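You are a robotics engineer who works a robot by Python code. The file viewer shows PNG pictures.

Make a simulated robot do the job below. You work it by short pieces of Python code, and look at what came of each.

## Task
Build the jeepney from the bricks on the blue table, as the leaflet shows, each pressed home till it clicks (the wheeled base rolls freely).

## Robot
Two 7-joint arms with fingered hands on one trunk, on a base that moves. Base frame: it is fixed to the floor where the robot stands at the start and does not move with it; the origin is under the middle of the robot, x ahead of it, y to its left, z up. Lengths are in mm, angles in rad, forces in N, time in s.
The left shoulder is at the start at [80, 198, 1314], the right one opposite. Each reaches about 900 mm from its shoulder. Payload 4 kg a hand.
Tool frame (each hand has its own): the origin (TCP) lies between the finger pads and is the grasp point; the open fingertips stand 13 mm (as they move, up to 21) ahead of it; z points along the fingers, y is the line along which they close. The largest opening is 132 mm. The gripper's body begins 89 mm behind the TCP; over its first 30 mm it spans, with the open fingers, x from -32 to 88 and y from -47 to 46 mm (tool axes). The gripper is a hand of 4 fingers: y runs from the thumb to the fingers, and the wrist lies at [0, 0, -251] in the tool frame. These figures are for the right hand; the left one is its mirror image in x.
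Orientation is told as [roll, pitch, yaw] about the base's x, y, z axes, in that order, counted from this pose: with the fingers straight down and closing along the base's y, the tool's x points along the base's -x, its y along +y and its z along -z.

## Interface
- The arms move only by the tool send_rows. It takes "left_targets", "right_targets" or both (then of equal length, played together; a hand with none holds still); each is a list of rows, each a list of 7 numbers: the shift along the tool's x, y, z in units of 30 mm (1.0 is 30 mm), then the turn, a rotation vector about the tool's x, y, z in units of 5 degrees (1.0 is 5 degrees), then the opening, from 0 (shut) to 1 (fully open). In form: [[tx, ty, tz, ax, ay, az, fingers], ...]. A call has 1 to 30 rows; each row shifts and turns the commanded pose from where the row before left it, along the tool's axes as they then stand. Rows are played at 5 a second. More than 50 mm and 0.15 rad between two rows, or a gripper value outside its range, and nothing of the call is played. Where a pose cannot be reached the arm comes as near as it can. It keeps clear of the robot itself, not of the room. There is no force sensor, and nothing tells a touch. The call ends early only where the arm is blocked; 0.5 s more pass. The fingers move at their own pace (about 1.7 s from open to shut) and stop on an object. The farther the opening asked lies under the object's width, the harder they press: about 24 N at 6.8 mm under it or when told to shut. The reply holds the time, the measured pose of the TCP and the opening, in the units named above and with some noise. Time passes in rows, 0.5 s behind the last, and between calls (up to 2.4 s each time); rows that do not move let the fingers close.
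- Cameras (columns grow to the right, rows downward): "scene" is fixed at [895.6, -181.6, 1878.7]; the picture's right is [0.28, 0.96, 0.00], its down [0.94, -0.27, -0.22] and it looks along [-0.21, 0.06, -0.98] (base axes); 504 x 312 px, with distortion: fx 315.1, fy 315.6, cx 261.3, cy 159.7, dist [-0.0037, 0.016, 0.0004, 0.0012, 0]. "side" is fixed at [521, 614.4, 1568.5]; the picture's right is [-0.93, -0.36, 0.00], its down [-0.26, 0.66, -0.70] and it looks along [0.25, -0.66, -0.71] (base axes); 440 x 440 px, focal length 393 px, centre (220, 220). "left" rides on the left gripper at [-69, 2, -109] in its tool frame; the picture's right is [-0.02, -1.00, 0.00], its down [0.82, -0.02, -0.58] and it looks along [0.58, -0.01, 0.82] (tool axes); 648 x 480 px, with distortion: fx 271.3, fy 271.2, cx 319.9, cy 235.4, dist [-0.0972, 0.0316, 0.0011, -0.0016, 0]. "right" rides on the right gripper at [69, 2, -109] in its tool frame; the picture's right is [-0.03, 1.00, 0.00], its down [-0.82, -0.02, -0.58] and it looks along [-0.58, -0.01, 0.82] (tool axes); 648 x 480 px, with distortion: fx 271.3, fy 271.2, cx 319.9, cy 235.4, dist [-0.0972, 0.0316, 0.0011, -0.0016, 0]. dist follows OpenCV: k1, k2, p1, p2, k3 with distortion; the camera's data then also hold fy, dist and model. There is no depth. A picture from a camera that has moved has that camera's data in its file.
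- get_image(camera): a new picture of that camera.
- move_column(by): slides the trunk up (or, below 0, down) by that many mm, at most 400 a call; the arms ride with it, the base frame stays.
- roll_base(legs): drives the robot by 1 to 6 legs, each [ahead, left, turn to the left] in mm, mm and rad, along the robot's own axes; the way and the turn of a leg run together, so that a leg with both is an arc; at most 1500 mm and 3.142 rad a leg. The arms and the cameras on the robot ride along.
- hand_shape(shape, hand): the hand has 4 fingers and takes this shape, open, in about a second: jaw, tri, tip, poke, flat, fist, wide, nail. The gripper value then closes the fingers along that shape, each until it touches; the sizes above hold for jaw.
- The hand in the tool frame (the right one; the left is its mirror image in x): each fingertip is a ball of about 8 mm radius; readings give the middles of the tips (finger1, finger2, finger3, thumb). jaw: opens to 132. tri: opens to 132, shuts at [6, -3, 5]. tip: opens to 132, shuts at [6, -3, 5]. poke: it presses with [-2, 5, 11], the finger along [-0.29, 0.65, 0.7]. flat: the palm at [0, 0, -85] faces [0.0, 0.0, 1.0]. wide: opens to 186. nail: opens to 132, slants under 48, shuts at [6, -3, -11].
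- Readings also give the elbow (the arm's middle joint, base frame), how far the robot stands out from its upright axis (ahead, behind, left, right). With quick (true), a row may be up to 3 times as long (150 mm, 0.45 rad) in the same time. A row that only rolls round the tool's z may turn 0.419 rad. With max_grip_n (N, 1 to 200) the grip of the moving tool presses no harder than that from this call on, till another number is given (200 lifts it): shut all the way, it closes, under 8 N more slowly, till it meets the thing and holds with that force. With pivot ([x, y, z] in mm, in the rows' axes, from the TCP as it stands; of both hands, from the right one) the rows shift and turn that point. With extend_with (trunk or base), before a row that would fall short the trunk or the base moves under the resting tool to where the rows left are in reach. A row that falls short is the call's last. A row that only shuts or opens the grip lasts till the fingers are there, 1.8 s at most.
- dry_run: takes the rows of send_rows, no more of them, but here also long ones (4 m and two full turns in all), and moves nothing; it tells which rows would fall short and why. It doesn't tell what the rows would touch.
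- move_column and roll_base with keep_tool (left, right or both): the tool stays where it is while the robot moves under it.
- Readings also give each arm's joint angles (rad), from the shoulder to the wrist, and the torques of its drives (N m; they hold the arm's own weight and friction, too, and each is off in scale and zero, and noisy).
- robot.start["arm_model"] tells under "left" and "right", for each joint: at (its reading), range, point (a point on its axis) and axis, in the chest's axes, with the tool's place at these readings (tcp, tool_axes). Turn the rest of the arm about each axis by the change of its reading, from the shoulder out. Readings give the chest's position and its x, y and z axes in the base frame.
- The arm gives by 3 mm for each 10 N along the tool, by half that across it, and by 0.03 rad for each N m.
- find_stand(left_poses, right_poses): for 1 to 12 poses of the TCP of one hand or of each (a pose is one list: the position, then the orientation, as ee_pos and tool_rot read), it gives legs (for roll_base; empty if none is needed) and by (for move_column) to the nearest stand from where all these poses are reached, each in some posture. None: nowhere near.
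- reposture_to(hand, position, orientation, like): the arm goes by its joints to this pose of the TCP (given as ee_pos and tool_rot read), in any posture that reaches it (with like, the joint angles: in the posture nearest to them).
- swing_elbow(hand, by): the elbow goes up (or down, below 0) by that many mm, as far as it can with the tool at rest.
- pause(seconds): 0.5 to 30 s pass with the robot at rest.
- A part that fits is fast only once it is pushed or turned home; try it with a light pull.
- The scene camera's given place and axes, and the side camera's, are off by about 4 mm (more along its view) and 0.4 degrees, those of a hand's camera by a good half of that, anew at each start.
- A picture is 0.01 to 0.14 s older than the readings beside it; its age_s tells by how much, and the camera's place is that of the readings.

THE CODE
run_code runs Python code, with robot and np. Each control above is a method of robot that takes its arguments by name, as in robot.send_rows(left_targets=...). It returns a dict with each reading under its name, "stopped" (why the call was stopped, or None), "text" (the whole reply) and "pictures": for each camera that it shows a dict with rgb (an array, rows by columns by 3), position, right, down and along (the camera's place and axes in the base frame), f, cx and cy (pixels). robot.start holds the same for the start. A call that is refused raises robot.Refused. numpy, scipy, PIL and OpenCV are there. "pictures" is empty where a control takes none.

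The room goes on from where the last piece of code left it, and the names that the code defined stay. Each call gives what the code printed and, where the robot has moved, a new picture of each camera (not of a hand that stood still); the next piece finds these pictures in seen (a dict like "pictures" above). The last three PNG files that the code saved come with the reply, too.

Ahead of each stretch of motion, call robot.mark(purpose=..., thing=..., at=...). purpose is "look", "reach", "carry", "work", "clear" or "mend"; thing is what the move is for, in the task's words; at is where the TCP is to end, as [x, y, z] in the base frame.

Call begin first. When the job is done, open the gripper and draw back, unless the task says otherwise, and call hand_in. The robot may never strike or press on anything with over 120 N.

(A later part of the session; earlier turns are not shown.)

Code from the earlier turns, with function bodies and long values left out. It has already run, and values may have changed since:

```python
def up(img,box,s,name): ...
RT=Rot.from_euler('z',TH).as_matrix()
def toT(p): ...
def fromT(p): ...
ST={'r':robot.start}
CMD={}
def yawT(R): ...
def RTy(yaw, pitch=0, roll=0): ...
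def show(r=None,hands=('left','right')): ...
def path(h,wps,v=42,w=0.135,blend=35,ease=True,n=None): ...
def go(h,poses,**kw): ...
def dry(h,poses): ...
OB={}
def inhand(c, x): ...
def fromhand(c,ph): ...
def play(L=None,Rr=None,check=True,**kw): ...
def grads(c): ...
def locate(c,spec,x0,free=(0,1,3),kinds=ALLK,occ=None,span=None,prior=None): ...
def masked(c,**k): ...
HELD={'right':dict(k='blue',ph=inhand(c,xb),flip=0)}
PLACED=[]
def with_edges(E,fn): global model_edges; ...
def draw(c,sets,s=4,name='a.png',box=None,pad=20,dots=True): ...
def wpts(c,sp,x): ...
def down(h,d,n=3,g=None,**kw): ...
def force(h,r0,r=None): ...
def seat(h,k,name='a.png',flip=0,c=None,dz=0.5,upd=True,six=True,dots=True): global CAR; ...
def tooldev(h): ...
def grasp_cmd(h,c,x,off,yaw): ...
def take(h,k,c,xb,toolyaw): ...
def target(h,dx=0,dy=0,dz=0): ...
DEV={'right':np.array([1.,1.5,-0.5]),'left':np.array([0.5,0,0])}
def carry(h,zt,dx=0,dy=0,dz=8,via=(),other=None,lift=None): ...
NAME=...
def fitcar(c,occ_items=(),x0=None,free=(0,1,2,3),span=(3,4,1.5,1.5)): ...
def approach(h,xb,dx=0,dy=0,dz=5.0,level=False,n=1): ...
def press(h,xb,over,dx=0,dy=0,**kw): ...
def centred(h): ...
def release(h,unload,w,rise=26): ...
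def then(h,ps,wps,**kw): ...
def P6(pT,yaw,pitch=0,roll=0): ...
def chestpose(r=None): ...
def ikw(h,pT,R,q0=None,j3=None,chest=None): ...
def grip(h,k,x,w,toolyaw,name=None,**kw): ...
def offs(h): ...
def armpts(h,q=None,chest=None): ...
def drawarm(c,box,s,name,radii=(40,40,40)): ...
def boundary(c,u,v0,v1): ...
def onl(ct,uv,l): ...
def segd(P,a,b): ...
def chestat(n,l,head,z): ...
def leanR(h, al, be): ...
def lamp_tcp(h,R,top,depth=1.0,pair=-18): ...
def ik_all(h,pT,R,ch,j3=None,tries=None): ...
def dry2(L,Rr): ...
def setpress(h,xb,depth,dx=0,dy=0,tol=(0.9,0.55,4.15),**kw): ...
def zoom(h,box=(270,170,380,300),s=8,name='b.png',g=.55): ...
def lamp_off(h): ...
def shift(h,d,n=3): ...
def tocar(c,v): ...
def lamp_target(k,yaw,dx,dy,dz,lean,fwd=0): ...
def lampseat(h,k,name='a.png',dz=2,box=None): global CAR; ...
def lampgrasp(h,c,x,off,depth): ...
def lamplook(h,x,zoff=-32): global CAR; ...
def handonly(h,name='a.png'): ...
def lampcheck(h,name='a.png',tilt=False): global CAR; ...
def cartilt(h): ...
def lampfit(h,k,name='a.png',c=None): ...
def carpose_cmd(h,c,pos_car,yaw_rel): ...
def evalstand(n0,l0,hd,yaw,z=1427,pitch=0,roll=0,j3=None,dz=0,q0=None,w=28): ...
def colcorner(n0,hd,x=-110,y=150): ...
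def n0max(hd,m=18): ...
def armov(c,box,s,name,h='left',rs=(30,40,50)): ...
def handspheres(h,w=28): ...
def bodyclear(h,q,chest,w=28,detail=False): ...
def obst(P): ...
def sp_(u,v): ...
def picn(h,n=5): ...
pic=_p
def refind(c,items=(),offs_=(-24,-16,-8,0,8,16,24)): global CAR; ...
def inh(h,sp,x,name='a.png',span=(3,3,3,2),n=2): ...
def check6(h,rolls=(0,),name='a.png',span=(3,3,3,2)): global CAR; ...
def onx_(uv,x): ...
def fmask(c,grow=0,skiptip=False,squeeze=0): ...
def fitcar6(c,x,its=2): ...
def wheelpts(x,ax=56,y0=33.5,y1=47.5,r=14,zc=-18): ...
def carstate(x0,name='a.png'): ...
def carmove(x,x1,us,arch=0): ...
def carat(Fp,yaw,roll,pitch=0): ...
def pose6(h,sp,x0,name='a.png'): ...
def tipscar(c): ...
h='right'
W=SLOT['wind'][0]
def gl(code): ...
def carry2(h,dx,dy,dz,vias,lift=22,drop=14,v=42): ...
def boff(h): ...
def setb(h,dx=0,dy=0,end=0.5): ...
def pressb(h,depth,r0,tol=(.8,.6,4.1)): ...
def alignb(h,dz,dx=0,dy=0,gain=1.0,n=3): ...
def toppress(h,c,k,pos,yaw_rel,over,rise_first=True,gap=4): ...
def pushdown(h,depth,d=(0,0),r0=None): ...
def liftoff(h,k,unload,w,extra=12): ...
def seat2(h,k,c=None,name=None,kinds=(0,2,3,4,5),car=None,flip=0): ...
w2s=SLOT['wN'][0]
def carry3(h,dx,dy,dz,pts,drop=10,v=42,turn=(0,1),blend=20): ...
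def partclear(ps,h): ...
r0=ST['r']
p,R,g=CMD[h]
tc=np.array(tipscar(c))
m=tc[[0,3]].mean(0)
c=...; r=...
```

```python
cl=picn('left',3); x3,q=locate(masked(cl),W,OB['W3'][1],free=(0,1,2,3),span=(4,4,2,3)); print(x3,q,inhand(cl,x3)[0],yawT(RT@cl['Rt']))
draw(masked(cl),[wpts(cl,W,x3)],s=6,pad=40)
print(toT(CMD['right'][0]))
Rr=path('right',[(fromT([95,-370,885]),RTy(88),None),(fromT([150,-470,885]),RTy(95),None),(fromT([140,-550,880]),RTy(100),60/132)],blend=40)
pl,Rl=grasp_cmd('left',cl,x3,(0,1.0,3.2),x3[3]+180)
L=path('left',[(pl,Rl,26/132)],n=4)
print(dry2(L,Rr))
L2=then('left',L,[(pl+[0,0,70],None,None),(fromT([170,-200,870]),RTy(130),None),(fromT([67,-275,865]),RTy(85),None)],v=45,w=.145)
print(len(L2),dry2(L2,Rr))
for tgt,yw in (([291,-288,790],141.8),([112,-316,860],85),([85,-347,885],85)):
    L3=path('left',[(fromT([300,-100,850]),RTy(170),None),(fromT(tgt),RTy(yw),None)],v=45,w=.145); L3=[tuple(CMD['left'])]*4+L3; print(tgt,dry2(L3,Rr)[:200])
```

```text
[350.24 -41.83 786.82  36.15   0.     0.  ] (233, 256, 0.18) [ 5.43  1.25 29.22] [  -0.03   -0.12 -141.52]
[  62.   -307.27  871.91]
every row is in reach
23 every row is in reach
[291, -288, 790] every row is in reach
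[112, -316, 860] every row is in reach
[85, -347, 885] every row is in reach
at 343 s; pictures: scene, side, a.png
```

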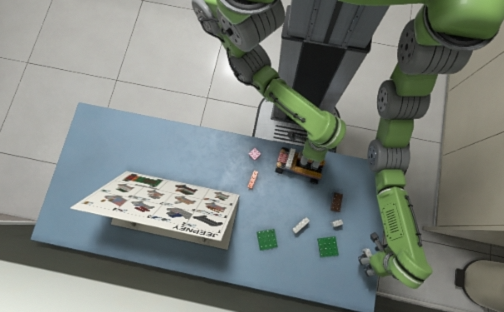

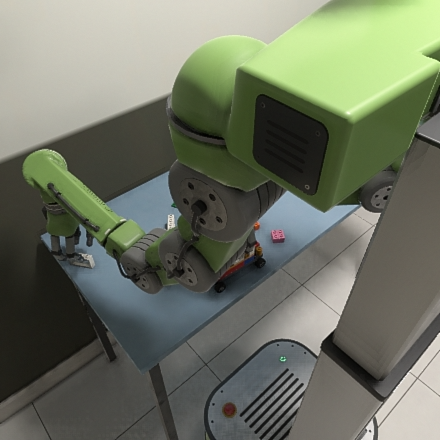

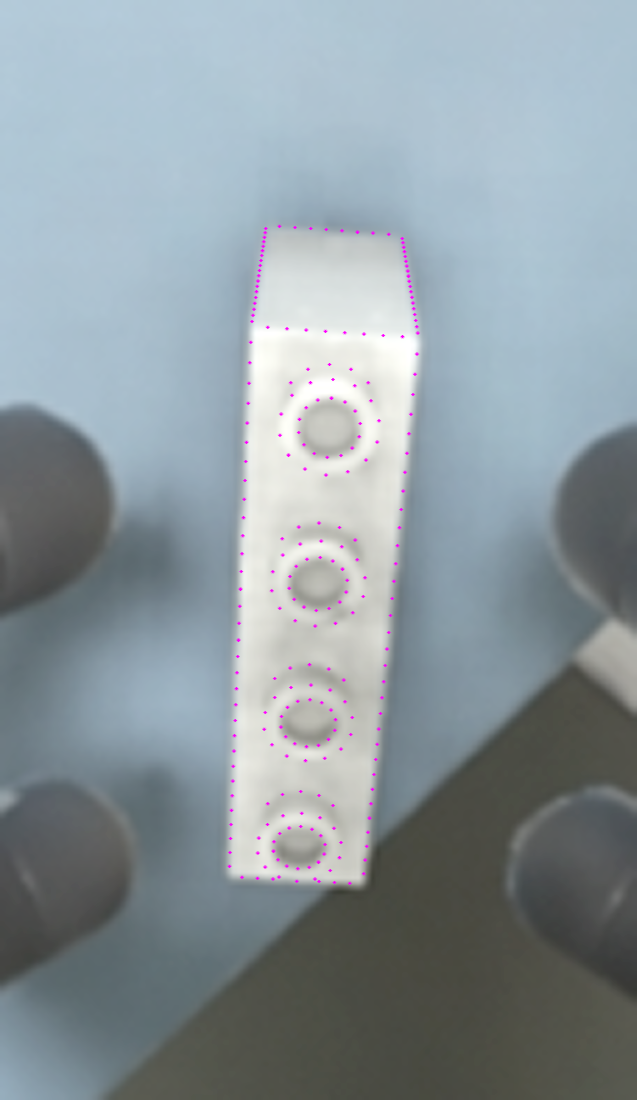

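```python
pl,Rl=grasp_cmd('left',cl,x3,(0,0.5,3.2),x3[3]+180)
L=path('left',[(pl*.7+CMD['left'][0]*.3+[0,0,6],Rl,30/132),(pl,Rl,26/132)],n=5)
robot.mark(purpose='reach',thing=NAME['WN'],at=pl.tolist())
r=play(L,Rr); show()
h='left'
c=pic(h); x1,q=locate(masked(c),W,x3,free=(0,1,2,3),span=(3,3,2,2)); print(x1,q,inhand(c,x1)[0])
ph=inhand(c,x1)[0]
if abs(ph[0])<3 and abs(ph[1]-.5)<1.6 and abs(ph[2]-3)<1.2: xb=grip(h,'WN',x1,8,85,name='a.png')
```

```text
t 344.8 stopped None
left T [351.6 -41.3 789.2] rpyT [   0.34    0.06 -143.7 ] w 26.9 dev [-1.3 -0.3 -2.8] [-0.29 -0.14  0.04] q [0.195, 0.319, 0.25, 1.3, 2.253, 2.374, 1.107]
right T [ 136.8 -551.6  880.5] rpyT [ 0.06  0.11 99.69] w 59.3 dev [-3.2 -1.6  0.5] [-0.12  0.04 -0.31] q [0.082, -1.08, 1.497, 1.545, 2.1, 2.571, -1.279]
[350.89 -42.68 787.15  36.19   0.     0.  ] (226, 254, 0.14) [ 0.41 -0.68  2.84]
w 14.0 [[-18.6, 11.6, 4.2], [17.5, 13.1, 4.3], [17.6, -11.2, 3.8], [-19.6, -13.4, 4.9]]
[351.06 -43.31 788.72  35.53   0.     0.  ] (222, 254, 0.23) [351.18 -43.22 788.48  35.4   -0.44  -0.43] (226, 254, 0.19) in hand [ 0.33 -0.07  1.51]
flip (np.float64(0.8068520095626468), 0)
at 346 s; pictures: scene, right, left, side, a.png
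```

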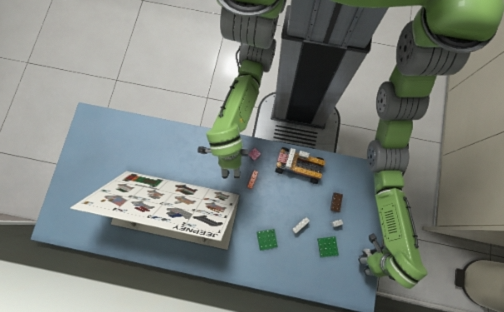

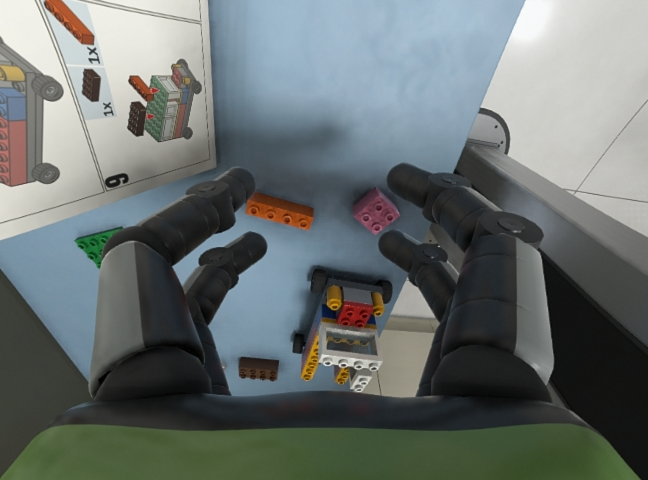

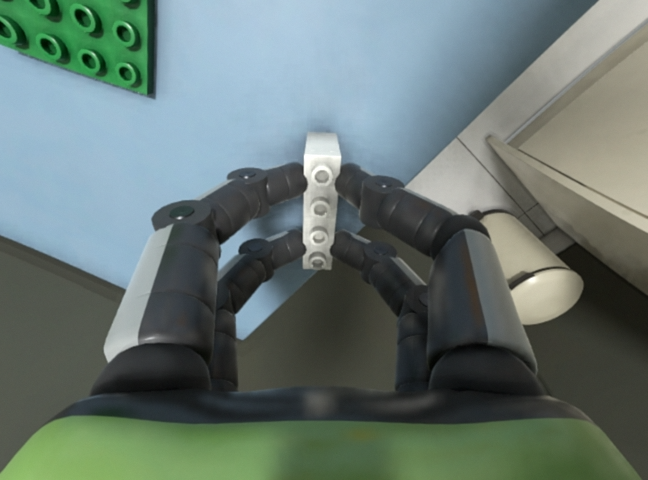

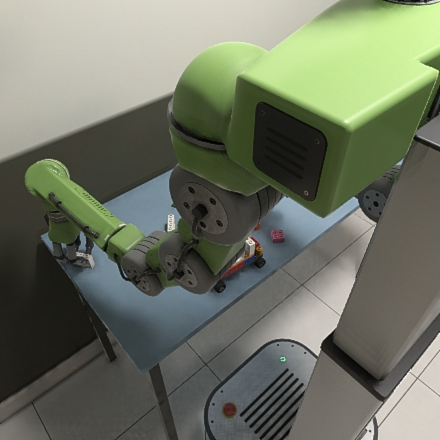

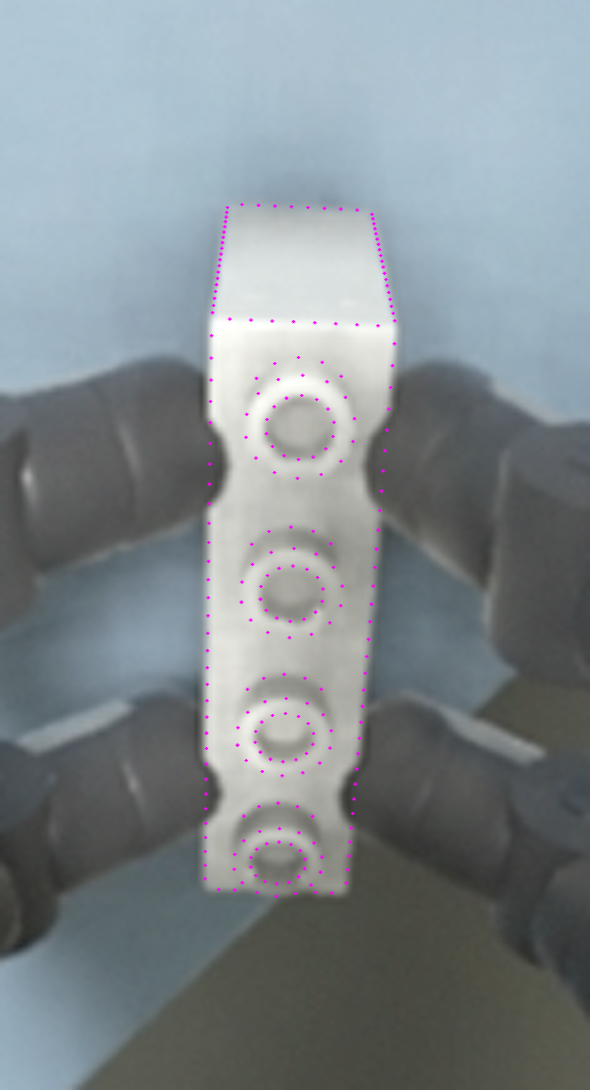

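```python
DEV['left']=np.array([0,-.5,-1.])
ps=carry3(h,-4.5,0,9,[[345,-48,820],[270,-115,852],[130,-232,866]],drop=10,v=42,turn=(0,.93),blend=25)
print([toT(q[0]).round().tolist()+[round(yawT(q[1])[2])] for q in ps]); print(partclear(ps,h)[-9:]); t=dry(h,ps); print(t[:200])
```

```text
[[347.0, -46.0, 812.0, -144], [334.0, -58.0, 825.0, -150], [320.0, -70.0, 831.0, -157], [306.0, -83.0, 837.0, -165], [293.0, -95.0, 842.0, -172], [279.0, -107.0, 848.0, -179], [265.0, -120.0, 852.0, 173], [250.0, -132.0, 854.0, 166], [235.0, -144.0, 856.0, 158], [220.0, -157.0, 857.0, 151], [205.0, -169.0, 858.0, 143], [190.0, -182.0, 860.0, 136], [176.0, -194.0, 861.0, 129], [161.0, -206.0, 863.0, 121], [146.0, -219.0, 864.0, 114], [130.0, -231.0, 866.0, 106], [107.0, -246.0, 866.0, 99], [82.0, -261.0, 866.0, 91], [65.0, -272.0, 865.0, 86], [64.0, -273.0, 856.0, 86]]
[(-182, -128, 65, 124, np.float64(40.2)), (-170, -112, 53, 108, np.float64(41.7)), (-158, -97, 42, 92, np.float64(43.1)), (-146, -82, 31, 75, np.float64(44.6)), (-133, -67, 19, 57, np.float64(45.8)), (-116, -50, 2, 32, np.float64(45.9)), (-99, -33, -18, 5, np.float64(45.7)), (-86, -22, -31, -14, np.float64(45.2)), (-85, -21, -32, -16, np.float64(35.6))]
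every row is in reach
left fingertips at the last pose, as now bent (base frame): [[727.0, 89.0, 850.0], [707.0, 59.0, 850.0], [728.0, 46.0, 850.0], [749.0, 77.0, 850.0]]
at 346 s; pictures: scene, side
```

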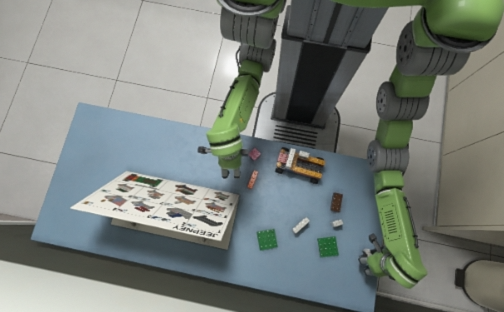

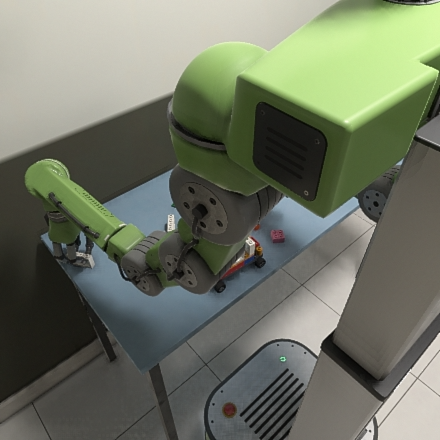

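```python
ps=carry3(h,-7,0,9,[[345,-48,820],[270,-115,852],[130,-232,866]],drop=10,v=42,turn=(0,.93),blend=25)
robot.mark(purpose='carry',thing=NAME['WN'],at=ps[-1][0].tolist())
r=go(h,ps+[ps[-1]]); show(hands=[h])
c=pic(h); refind(c,[(W,fromhand(c,HELD[h]['ph']))],offs_=(-8,0,8)); xb=check6(h)
```

```text
t 351.2 stopped None
left T [  63.1 -270.1  854.6] rpyT [ 0.17  0.17 85.89] w 14.7 dev [-1.   0.2 -1. ] [ 0.06 -0.07  0.08] q [-0.641, -0.951, 1.133, 1.82, 2.023, 2.67, -0.565]
refind [(0.71, 8), (0.69, 0), (0.33, -8)] [  84.25 -330.49  780.39  -94.89]
part [  61.94 -271.63  853.28  -94.81   -0.07    0.12] (183, 254, 0.28) in hand [0.48 0.13 1.37] | car [  84.29 -330.53  780.36  -94.86] (497, 1267, 0.31)
BOTTOM OFF x -8.80 y -3.32 up 8.97 yaw 0.05 roll -0.1 pitch 0.1
at 351 s; pictures: scene, left, side, a.png
```

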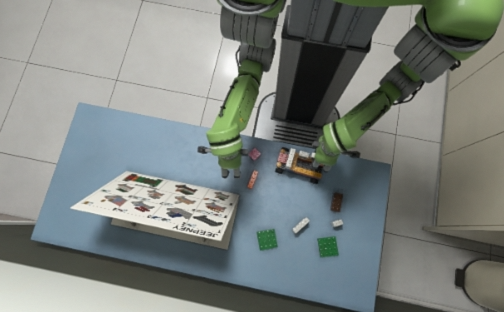

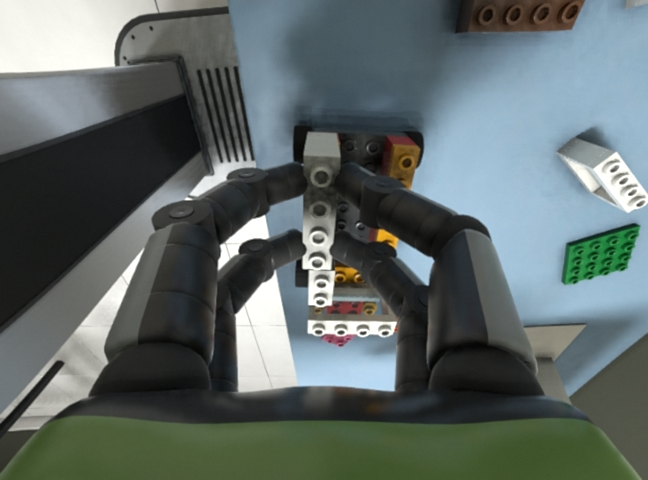

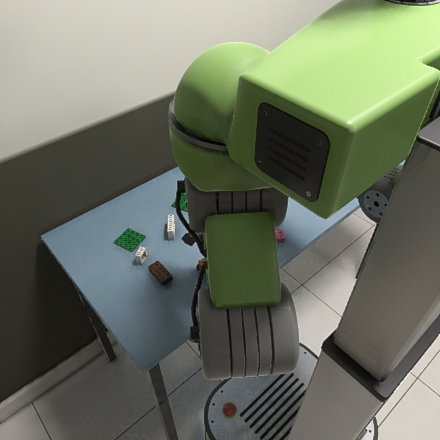

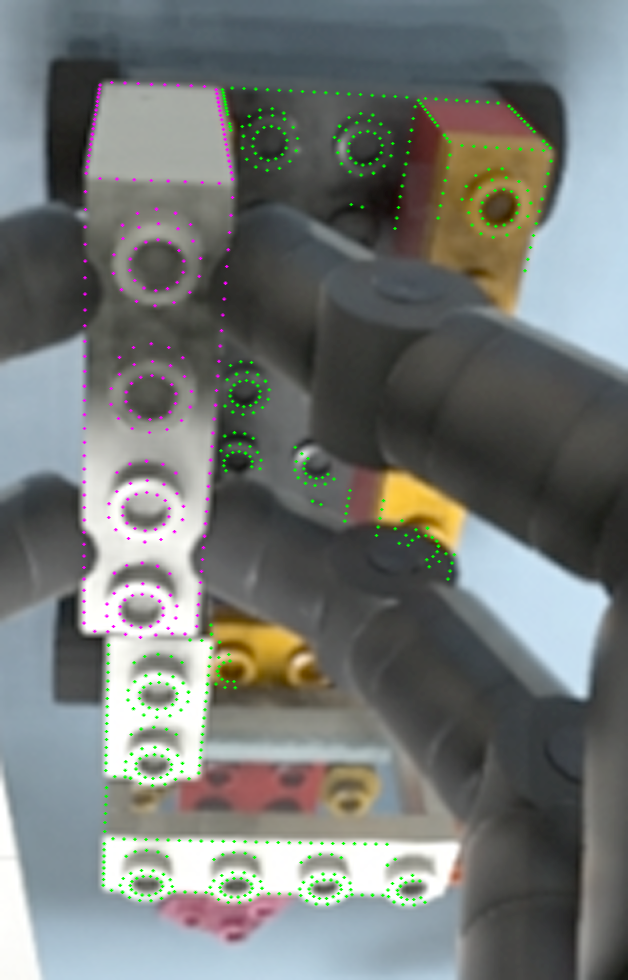

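```python
r=alignb(h,5.8,dx=-1.5,n=4); xb=check6(h); show(hands=[h])
```

```text
part [  64.75 -280.94  848.91  -94.68   -0.27   -0.42] (178, 254, 0.24) in hand [0.62 0.16 1.56] | car [  84.36 -331.54  779.6   -94.89] (555, 1216, 0.31)
BOTTOM OFF x -0.54 y -0.12 up 5.22 yaw 0.20 roll -0.3 pitch -0.4
t 352.0 stopped None
left T [  65.9 -277.9  851.4] rpyT [ 0.06  0.57 86.  ] w 14.7 dev [-0.9 -0.  -1. ] [-0.17 -0.11  0.25] q [-0.654, -0.913, 1.107, 1.808, 2.035, 2.662, -0.539]
at 352 s; pictures: scene, left, side, a.png
```

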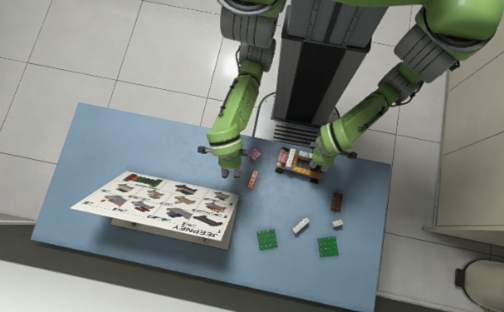

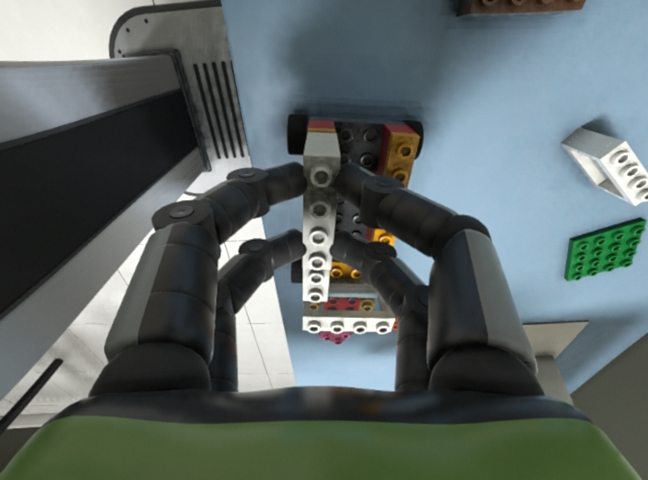

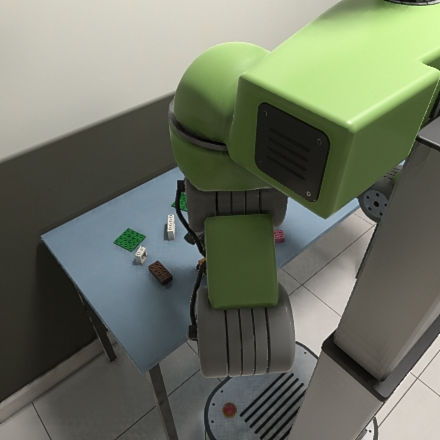

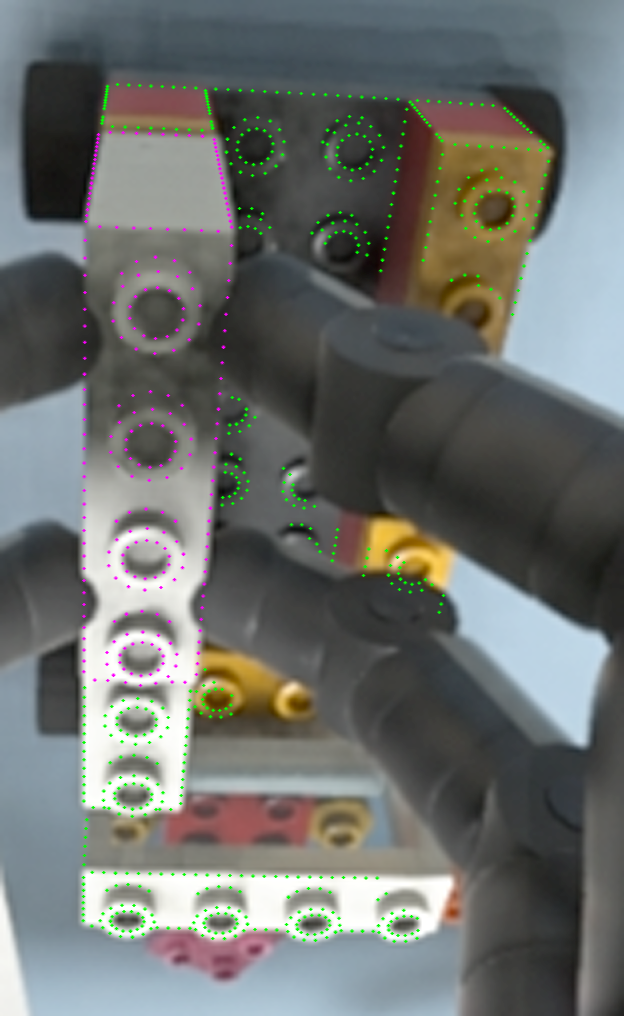

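```python
robot.mark(purpose='work',thing=NAME['WN'],at=(CMD[h][0]-[0,0,5.2]).tolist())
r0=ST['r']; r=shift(h,[0.4,0.1,-4.0]); print('F',force(h,r0)); xb=check6(h); o=boff(h)
if abs(o[0])<.9 and abs(o[1])<.55 and o[2]<4.2:
    p,R,g=CMD[h]; r=go(h,[(p-[0,0,d],R,g) for d in (4,8,8,4)]); print('F',force(h,r0),r[h+'_fingertips']); xb=check6(h,span=(3,3,6,2)); centred(h)
```

```text
F 6.0
part [  63.93 -280.67  846.57  -94.78   -0.5    -0.32] (183, 254, 0.24) in hand [0.61 0.1  1.17] | car [  83.7  -330.72  779.57  -94.95] (549, 1223, 0.32)
BOTTOM OFF x 0.07 y -0.45 up 2.98 yaw 0.18 roll -0.5 pitch -0.3
F 6.2 [[-18.6, 11.6, 4.2], [17.5, 13.1, 4.3], [17.6, -11.2, 3.8], [-19.6, -13.4, 4.9]]
part [  63.91 -281.7   844.73  -94.72   -1.03    0.15] (175, 254, 0.23) in hand [0.66 0.13 1.02] | car [  83.2  -331.45  781.04  -95.  ] (553, 1224, 0.31)
BOTTOM OFF x 0.01 y -0.41 up -0.38 yaw 0.28 roll -1.0 pitch 0.2
up if centred -0.21
at 354 s; pictures: scene, left, side, a.png
```

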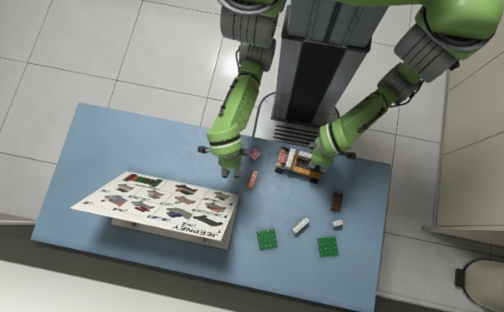

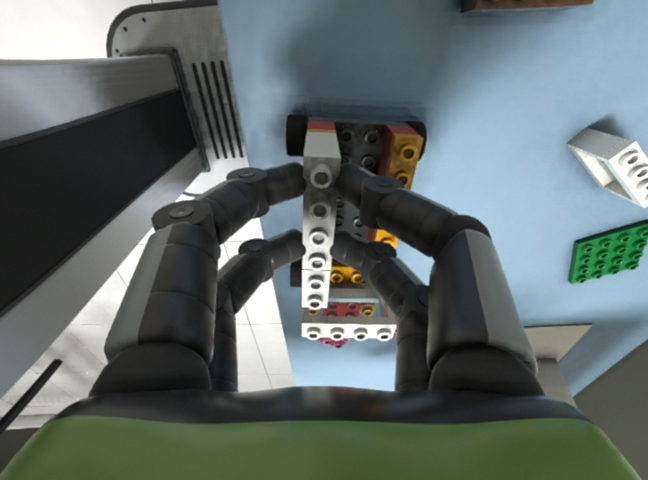

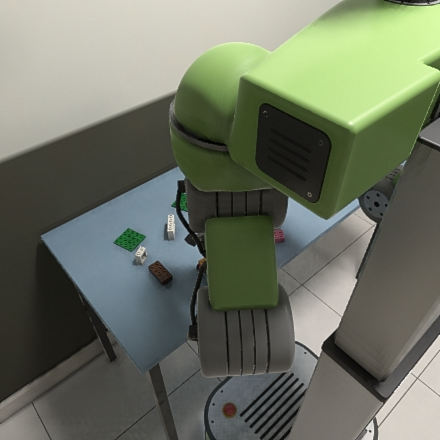

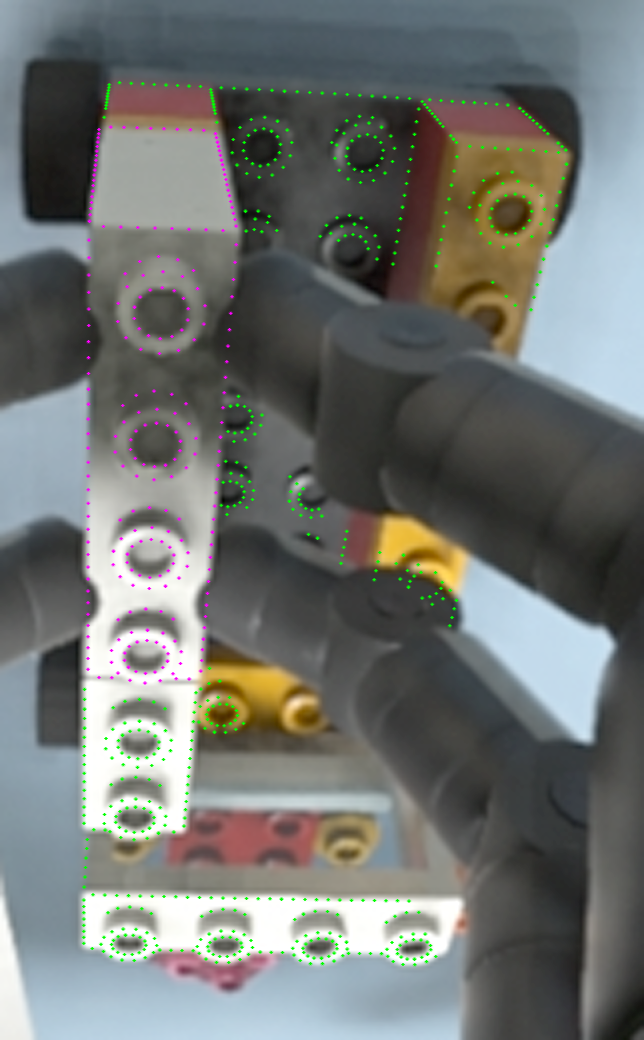

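```python
p,R,g=CMD[h]; robot.mark(purpose='clear',thing=NAME['WN'],at=(p+[0,0,2.5]).tolist())
r=go(h,[(p+[0,0,2.5],R,g),(p+[0,0,2.5],R,32/132)]); print(r[h+'_gripper_width'],r[h+'_fingertips'])
PLACED.append('WN'); c=picn(h,5); refind(c,offs_=(-12,-6,0,6,12)); seat2(h,'WN',c,name='a.png'); seat2(h,'wN',c); seat2(h,'wind',c); print(tipscar(c))
up(c['rgb'],(280,105,430,350),4.5,'b.png')
```

```text
31.7 [[-17.7, 24.2, 5.3], [17.7, 24.0, 5.0], [17.5, -24.2, 5.1], [-18.1, -24.6, 4.3]]
refind [(1.14, -6), (1.14, 0), (0.67, 12), (0.51, -12)] [  84.34 -329.43  780.95  -95.26]
WN up -0.11 (res 0.41) | up -0.19 roll -0.33 pitch 0.12 (216/246 res 0.30) car [  84.4  -329.44  780.97  -95.16] (732, 1224, 0.32)
wN up 0.23 (res 0.46) | up 0.75 roll 0.23 pitch -1.11 (93/148 res 0.37) car [  84.35 -329.47  780.85  -95.27] (871, 1387, 0.31)
wind up 0.29 (res 0.46) | up 1.20 roll -2.01 pitch -0.18 (187/230 res 0.32) car [  84.33 -329.5   780.73  -95.3 ] (768, 1275, 0.29)
[[-65.7, -47.4, 59.0], [-30.3, -46.5, 59.7], [-31.4, 1.6, 59.8], [-67.0, 1.4, 60.2]]
at 356 s; pictures: scene, left, side, a.png, b.png
```

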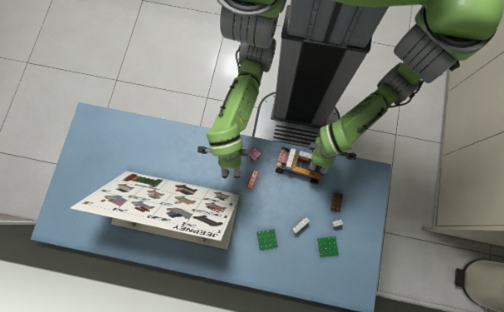

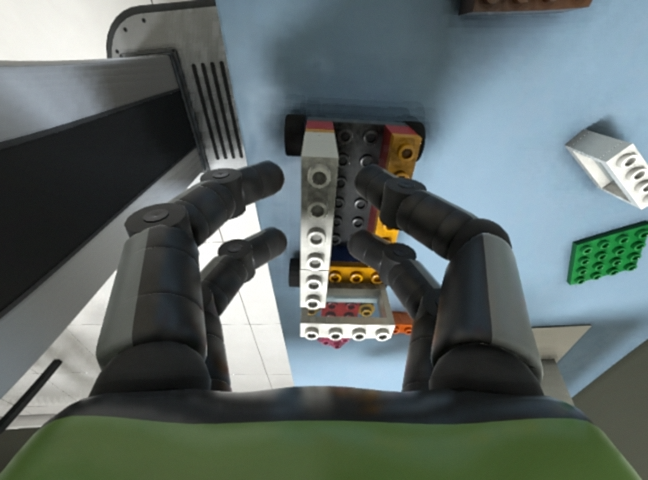

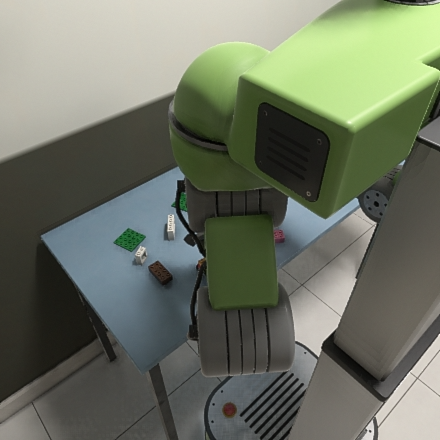

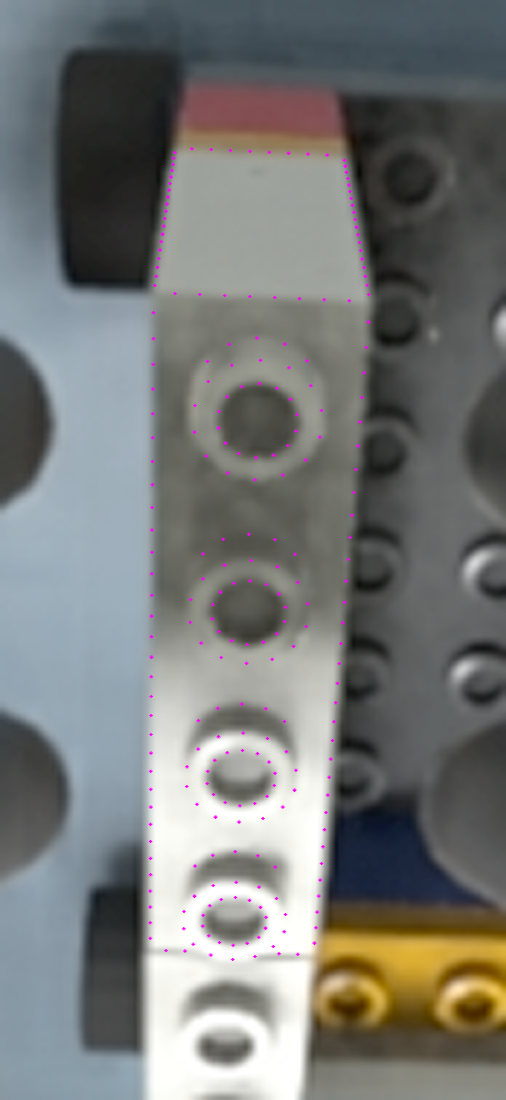

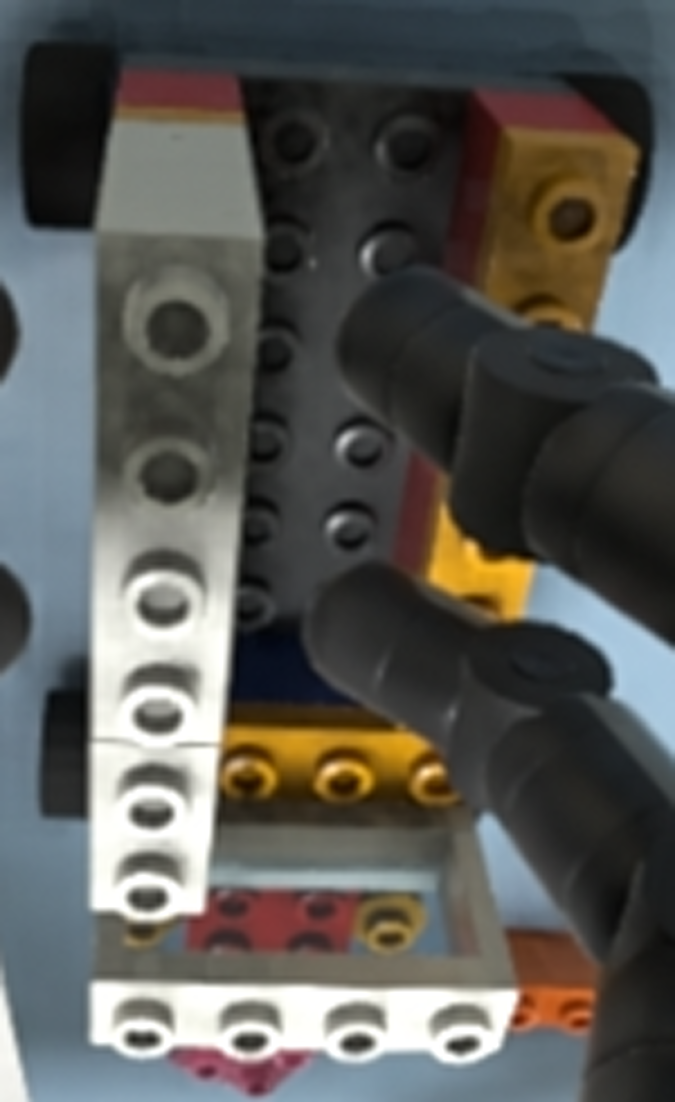

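```python
x=OB['w1'][1]; Rt=RT.T@RTy(x[3]); pT=x[:3]-Rt@[18,0,27]; a=toT(CMD[h][0])
ps=path(h,[(fromT([a[0],a[1]+2,874]),None,None),(fromT([150,-222,866]),RTy(102),None),(fromT([pT[0]-6,pT[1]-4,832]),RTy(x[3]),None),(fromT(pT),RTy(x[3]),30/132)],blend=25)
print([toT(q[0]).round().tolist() for q in ps])
robot.mark(purpose='reach',thing=NAME['wF'],at=ps[-1][0].tolist())
r=go(h,ps+[ps[-1]]); show(hands=[h])
c=picn(h,2); cm=masked(c); x1,q=locate(cm,w2s,x,free=(0,1,2,3),span=(5,5,2,3)); print(x1,q,inhand(c,x1)[0])
draw(cm,[wpts(c,w2s,x1)],s=6,pad=40)
```

```text
[[68.0, -276.0, 868.0], [96.0, -257.0, 871.0], [130.0, -235.0, 868.0], [163.0, -213.0, 861.0], [195.0, -191.0, 850.0], [226.0, -168.0, 838.0], [245.0, -155.0, 825.0], [249.0, -153.0, 814.0]]
t 357.5 stopped None
left T [ 247.2 -154.3  811.5] rpyT [  0.     0.06 116.43] w 29.7 dev [-1.7 -1.6 -2.7] [-0.05 -0.03 -0.14] q [-0.052, -0.394, 1.016, 1.271, 2.222, 2.421, -0.424]
[ 258.49 -166.83  787.61  118.55    0.      0.  ] (133, 158, 0.2) [15.83 -4.09 23.13]
at 358 s; pictures: scene, left, side, a.png
```

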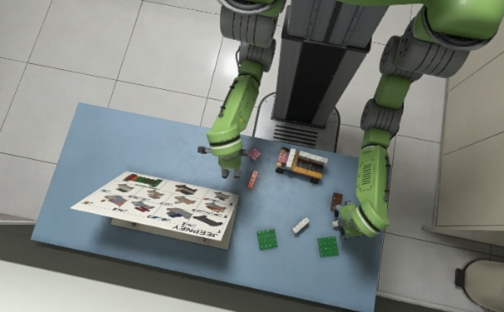

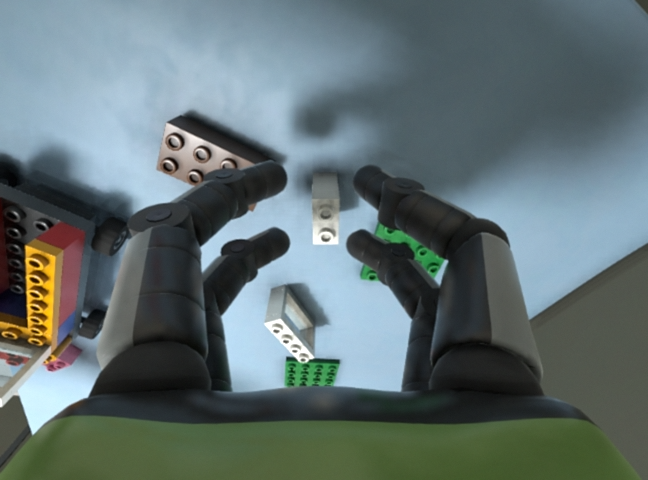

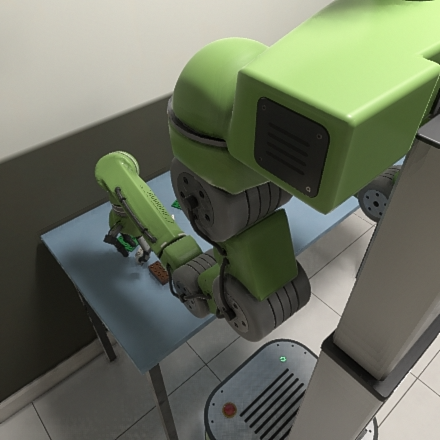

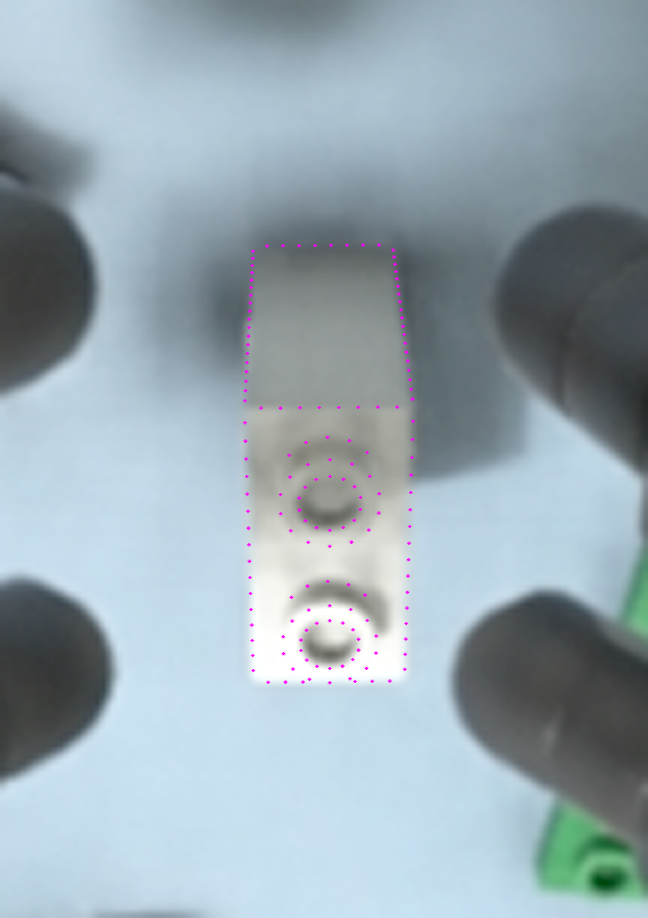

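```python
p,R=grasp_cmd(h,c,x1,(18,0.2,3.2),x1[3]); p=p+RT@np.array([-.5,-.5,-.6]); a=CMD[h][0]
robot.mark(purpose='reach',thing=NAME['wF'],at=p.tolist())
r=go(h,path(h,[(np.r_[p[:2],a[2]-6],R,29/132),(p,R,26/132)],n=5,blend=5))
c=pic(h); x1,q=locate(masked(c),w2s,x1,free=(0,1,2,3),span=(3,3,2,2)); print(x1,q,inhand(c,x1)[0])
ph=inhand(c,x1)[0]
if abs(ph[0]-18)<1.8 and abs(ph[1]-.2)<1.5 and abs(ph[2]-3)<1.2: xb=grip(h,'wF',x1,8,85,name='a.png')
```

```text
[ 258.96 -167.49  788.57  118.86    0.      0.  ] (129, 156, 0.19) [19.04  1.13  3.43]
w 7.0 [[-17.3, 10.9, 5.4], [18.0, 14.9, 6.8], [18.7, -14.0, 6.6], [-18.2, -12.1, 4.9]]
[ 258.44 -168.22  786.58  118.42    0.      0.  ] (133, 156, 0.28) [ 258.35 -168.03  786.86  117.86    0.98    0.32] (130, 156, 0.21) in hand [19.42  0.31  4.61]
flip (np.float64(0.15275069755062987), 180)
at 360 s; pictures: scene, left, side, a.png
```

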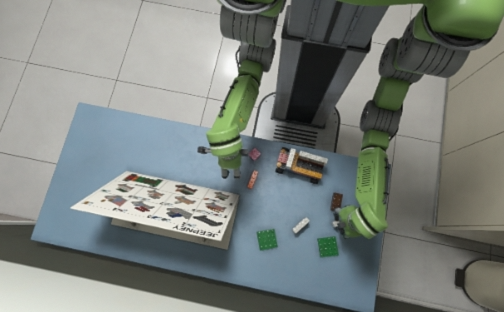

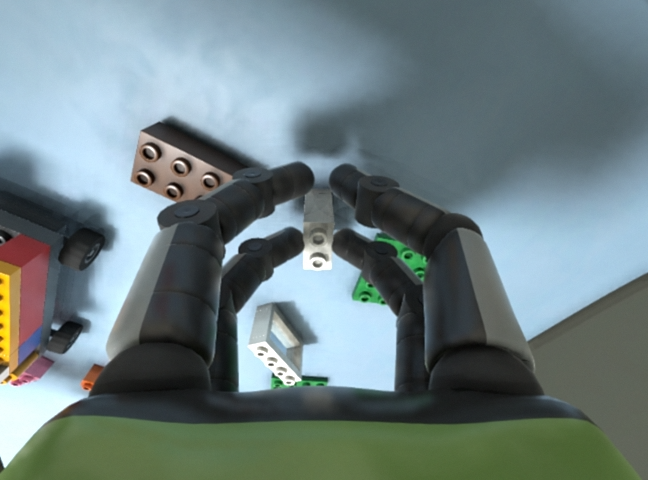

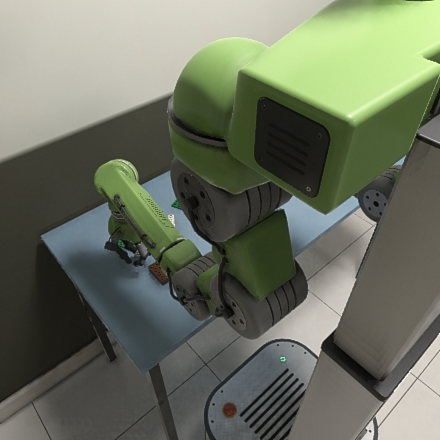

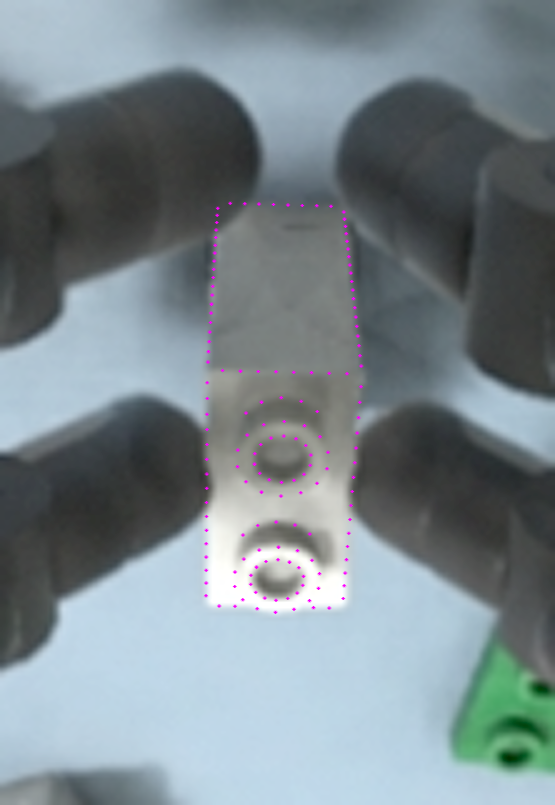

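```python
xb=grip(h,'wF',xb,3.5,85,name='a.png')
```

```text
w 5.1 [[-17.9, 5.2, 2.7], [18.4, 12.9, 6.1], [17.5, -12.8, 6.6], [-17.4, -6.4, 3.4]]
[ 259.93 -167.95  787.19  118.52    0.      0.  ] (93, 156, 0.21) [ 259.98 -168.04  787.07  118.51   -0.07    0.1 ] (93, 156, 0.19) in hand [19.68  0.09  4.33]
flip (np.float64(0.20411856443723764), 180)
at 361 s; pictures: scene, side, a.png
```

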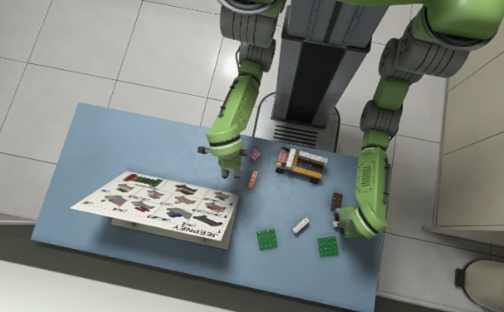

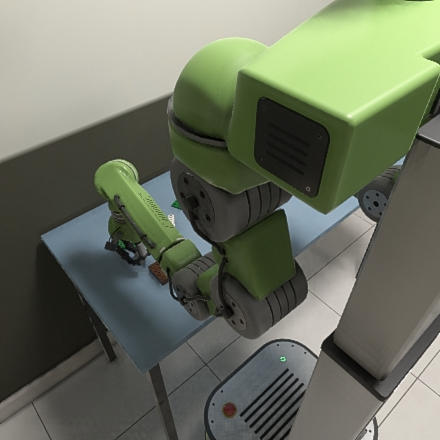

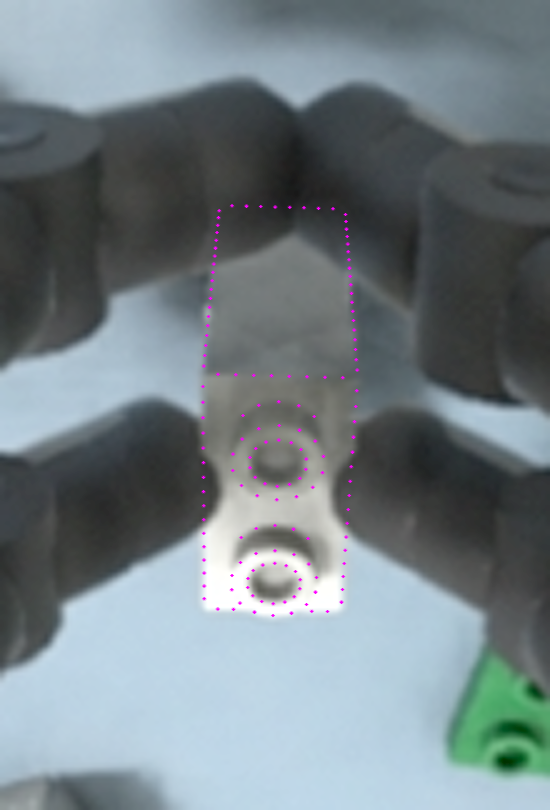

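```python
ps=carry3(h,0,0,8.5,[[246,-156,822],[190,-225,862]],drop=11,v=40,turn=(0,.9),blend=25)
print([toT(q[0]).round().tolist()+[round(yawT(q[1])[2])] for q in ps]); print(partclear(ps,h)[-7:])
robot.mark(purpose='carry',thing=NAME['wF'],at=ps[-1][0].tolist())
r=go(h,ps+[ps[-1]]); show(hands=[h])
c=pic(h); refind(c,[(w2s,fromhand(c,HELD[h]['ph']))],offs_=(-8,0,8)); xb=check6(h)
```

```text
[[247.0, -155.0, 814.0, 119], [228.0, -178.0, 835.0, 113], [206.0, -206.0, 851.0, 107], [182.0, -234.0, 862.0, 100], [156.0, -262.0, 865.0, 94], [129.0, -291.0, 868.0, 89], [112.0, -310.0, 868.0, 85], [110.0, -312.0, 859.0, 85]]
[(-165, -129, 124, 153, np.float64(11.6)), (-134, -98, 103, 130, np.float64(27.5)), (-103, -68, 81, 105, np.float64(38.8)), (-71, -37, 57, 78, np.float64(41.9)), (-39, -6, 33, 51, np.float64(44.3)), (-18, 14, 17, 33, np.float64(44.9)), (-16, 16, 16, 32, np.float64(35.1))]
t 363.1 stopped None
left T [ 109.4 -312.9  856.7] rpyT [ 0.11  0.17 84.8 ] w 4.4 dev [-1.  -1.2 -1.8] [-0.09 -0.2   0.  ] q [-0.663, -0.768, 1.241, 1.515, 2.056, 2.632, -0.529]
refind [(0.93, 0), (0.49, -8), (0.48, 8)] [  85.49 -330.18  779.89  -95.07]
part [ 108.59 -334.17  851.85   84.72    1.33   -0.09] (107, 156, 0.24) in hand [19.54 -0.05  4.54] | car [  85.49 -330.17  779.89  -95.08] (683, 1375, 0.28)
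BOTTOM OFF x 1.92 y -1.66 up 8.01 yaw -0.19 roll 1.3 pitch -0.1
at 363 s; pictures: scene, left, side, a.png
```

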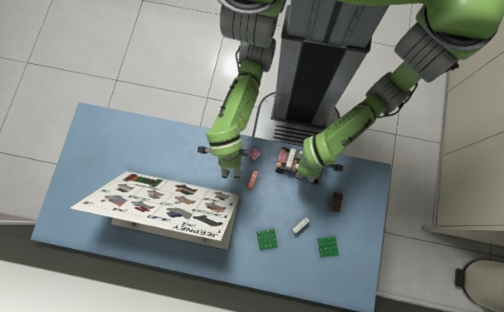

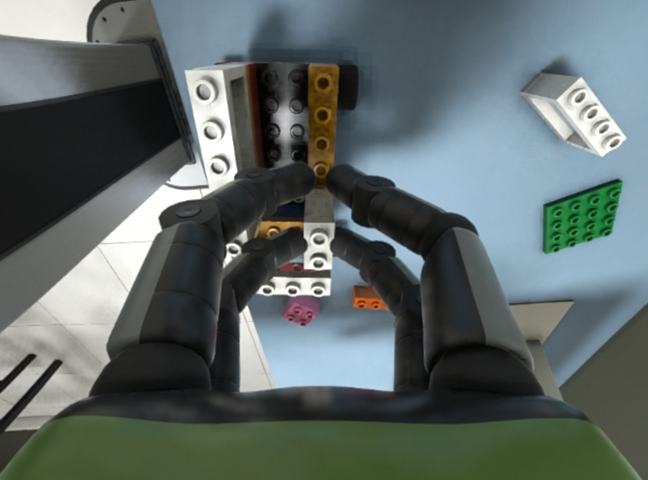

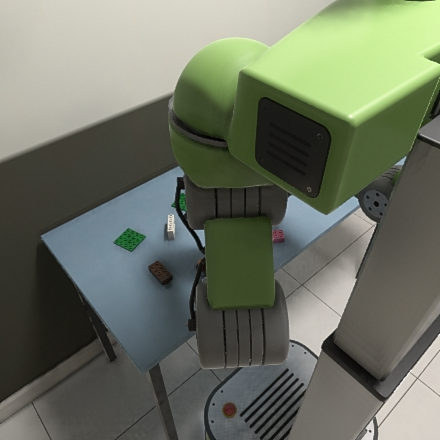

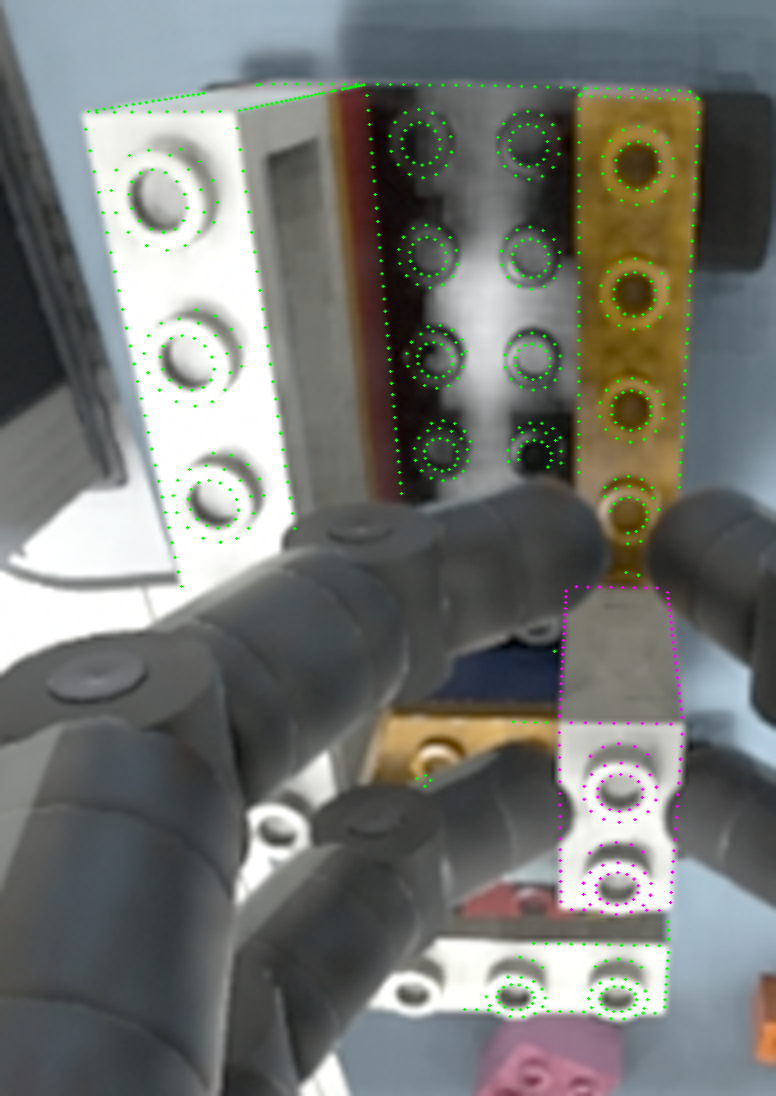

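```python
r=alignb(h,5.8,dx=0.4,n=3); xb=check6(h); show(hands=[h]); print(r[h+'_fingertips'])
```

```text
part [ 108.19 -331.79  849.12   85.55   -0.56   -0.05] (105, 156, 0.19) in hand [19.2   0.    3.89] | car [  84.51 -329.97  779.05  -95.11] (686, 1381, 0.26)
BOTTOM OFF x -0.33 y 0.01 up 6.12 yaw 0.67 roll -0.6 pitch -0.1
t 364.2 stopped None
left T [ 110.2 -311.2  854.5] rpyT [-1.09  0.17 85.26] w 4.5 dev [-1.  -1.  -1.8] [ 0.04 -0.18  0.27] q [-0.668, -0.768, 1.203, 1.557, 2.07, 2.601, -0.494]
[[-18.6, 10.1, 5.3], [18.4, 12.9, 6.1], [17.5, -12.8, 6.6], [-18.2, -10.0, 4.4]]
at 364 s; pictures: scene, side, a.png
```

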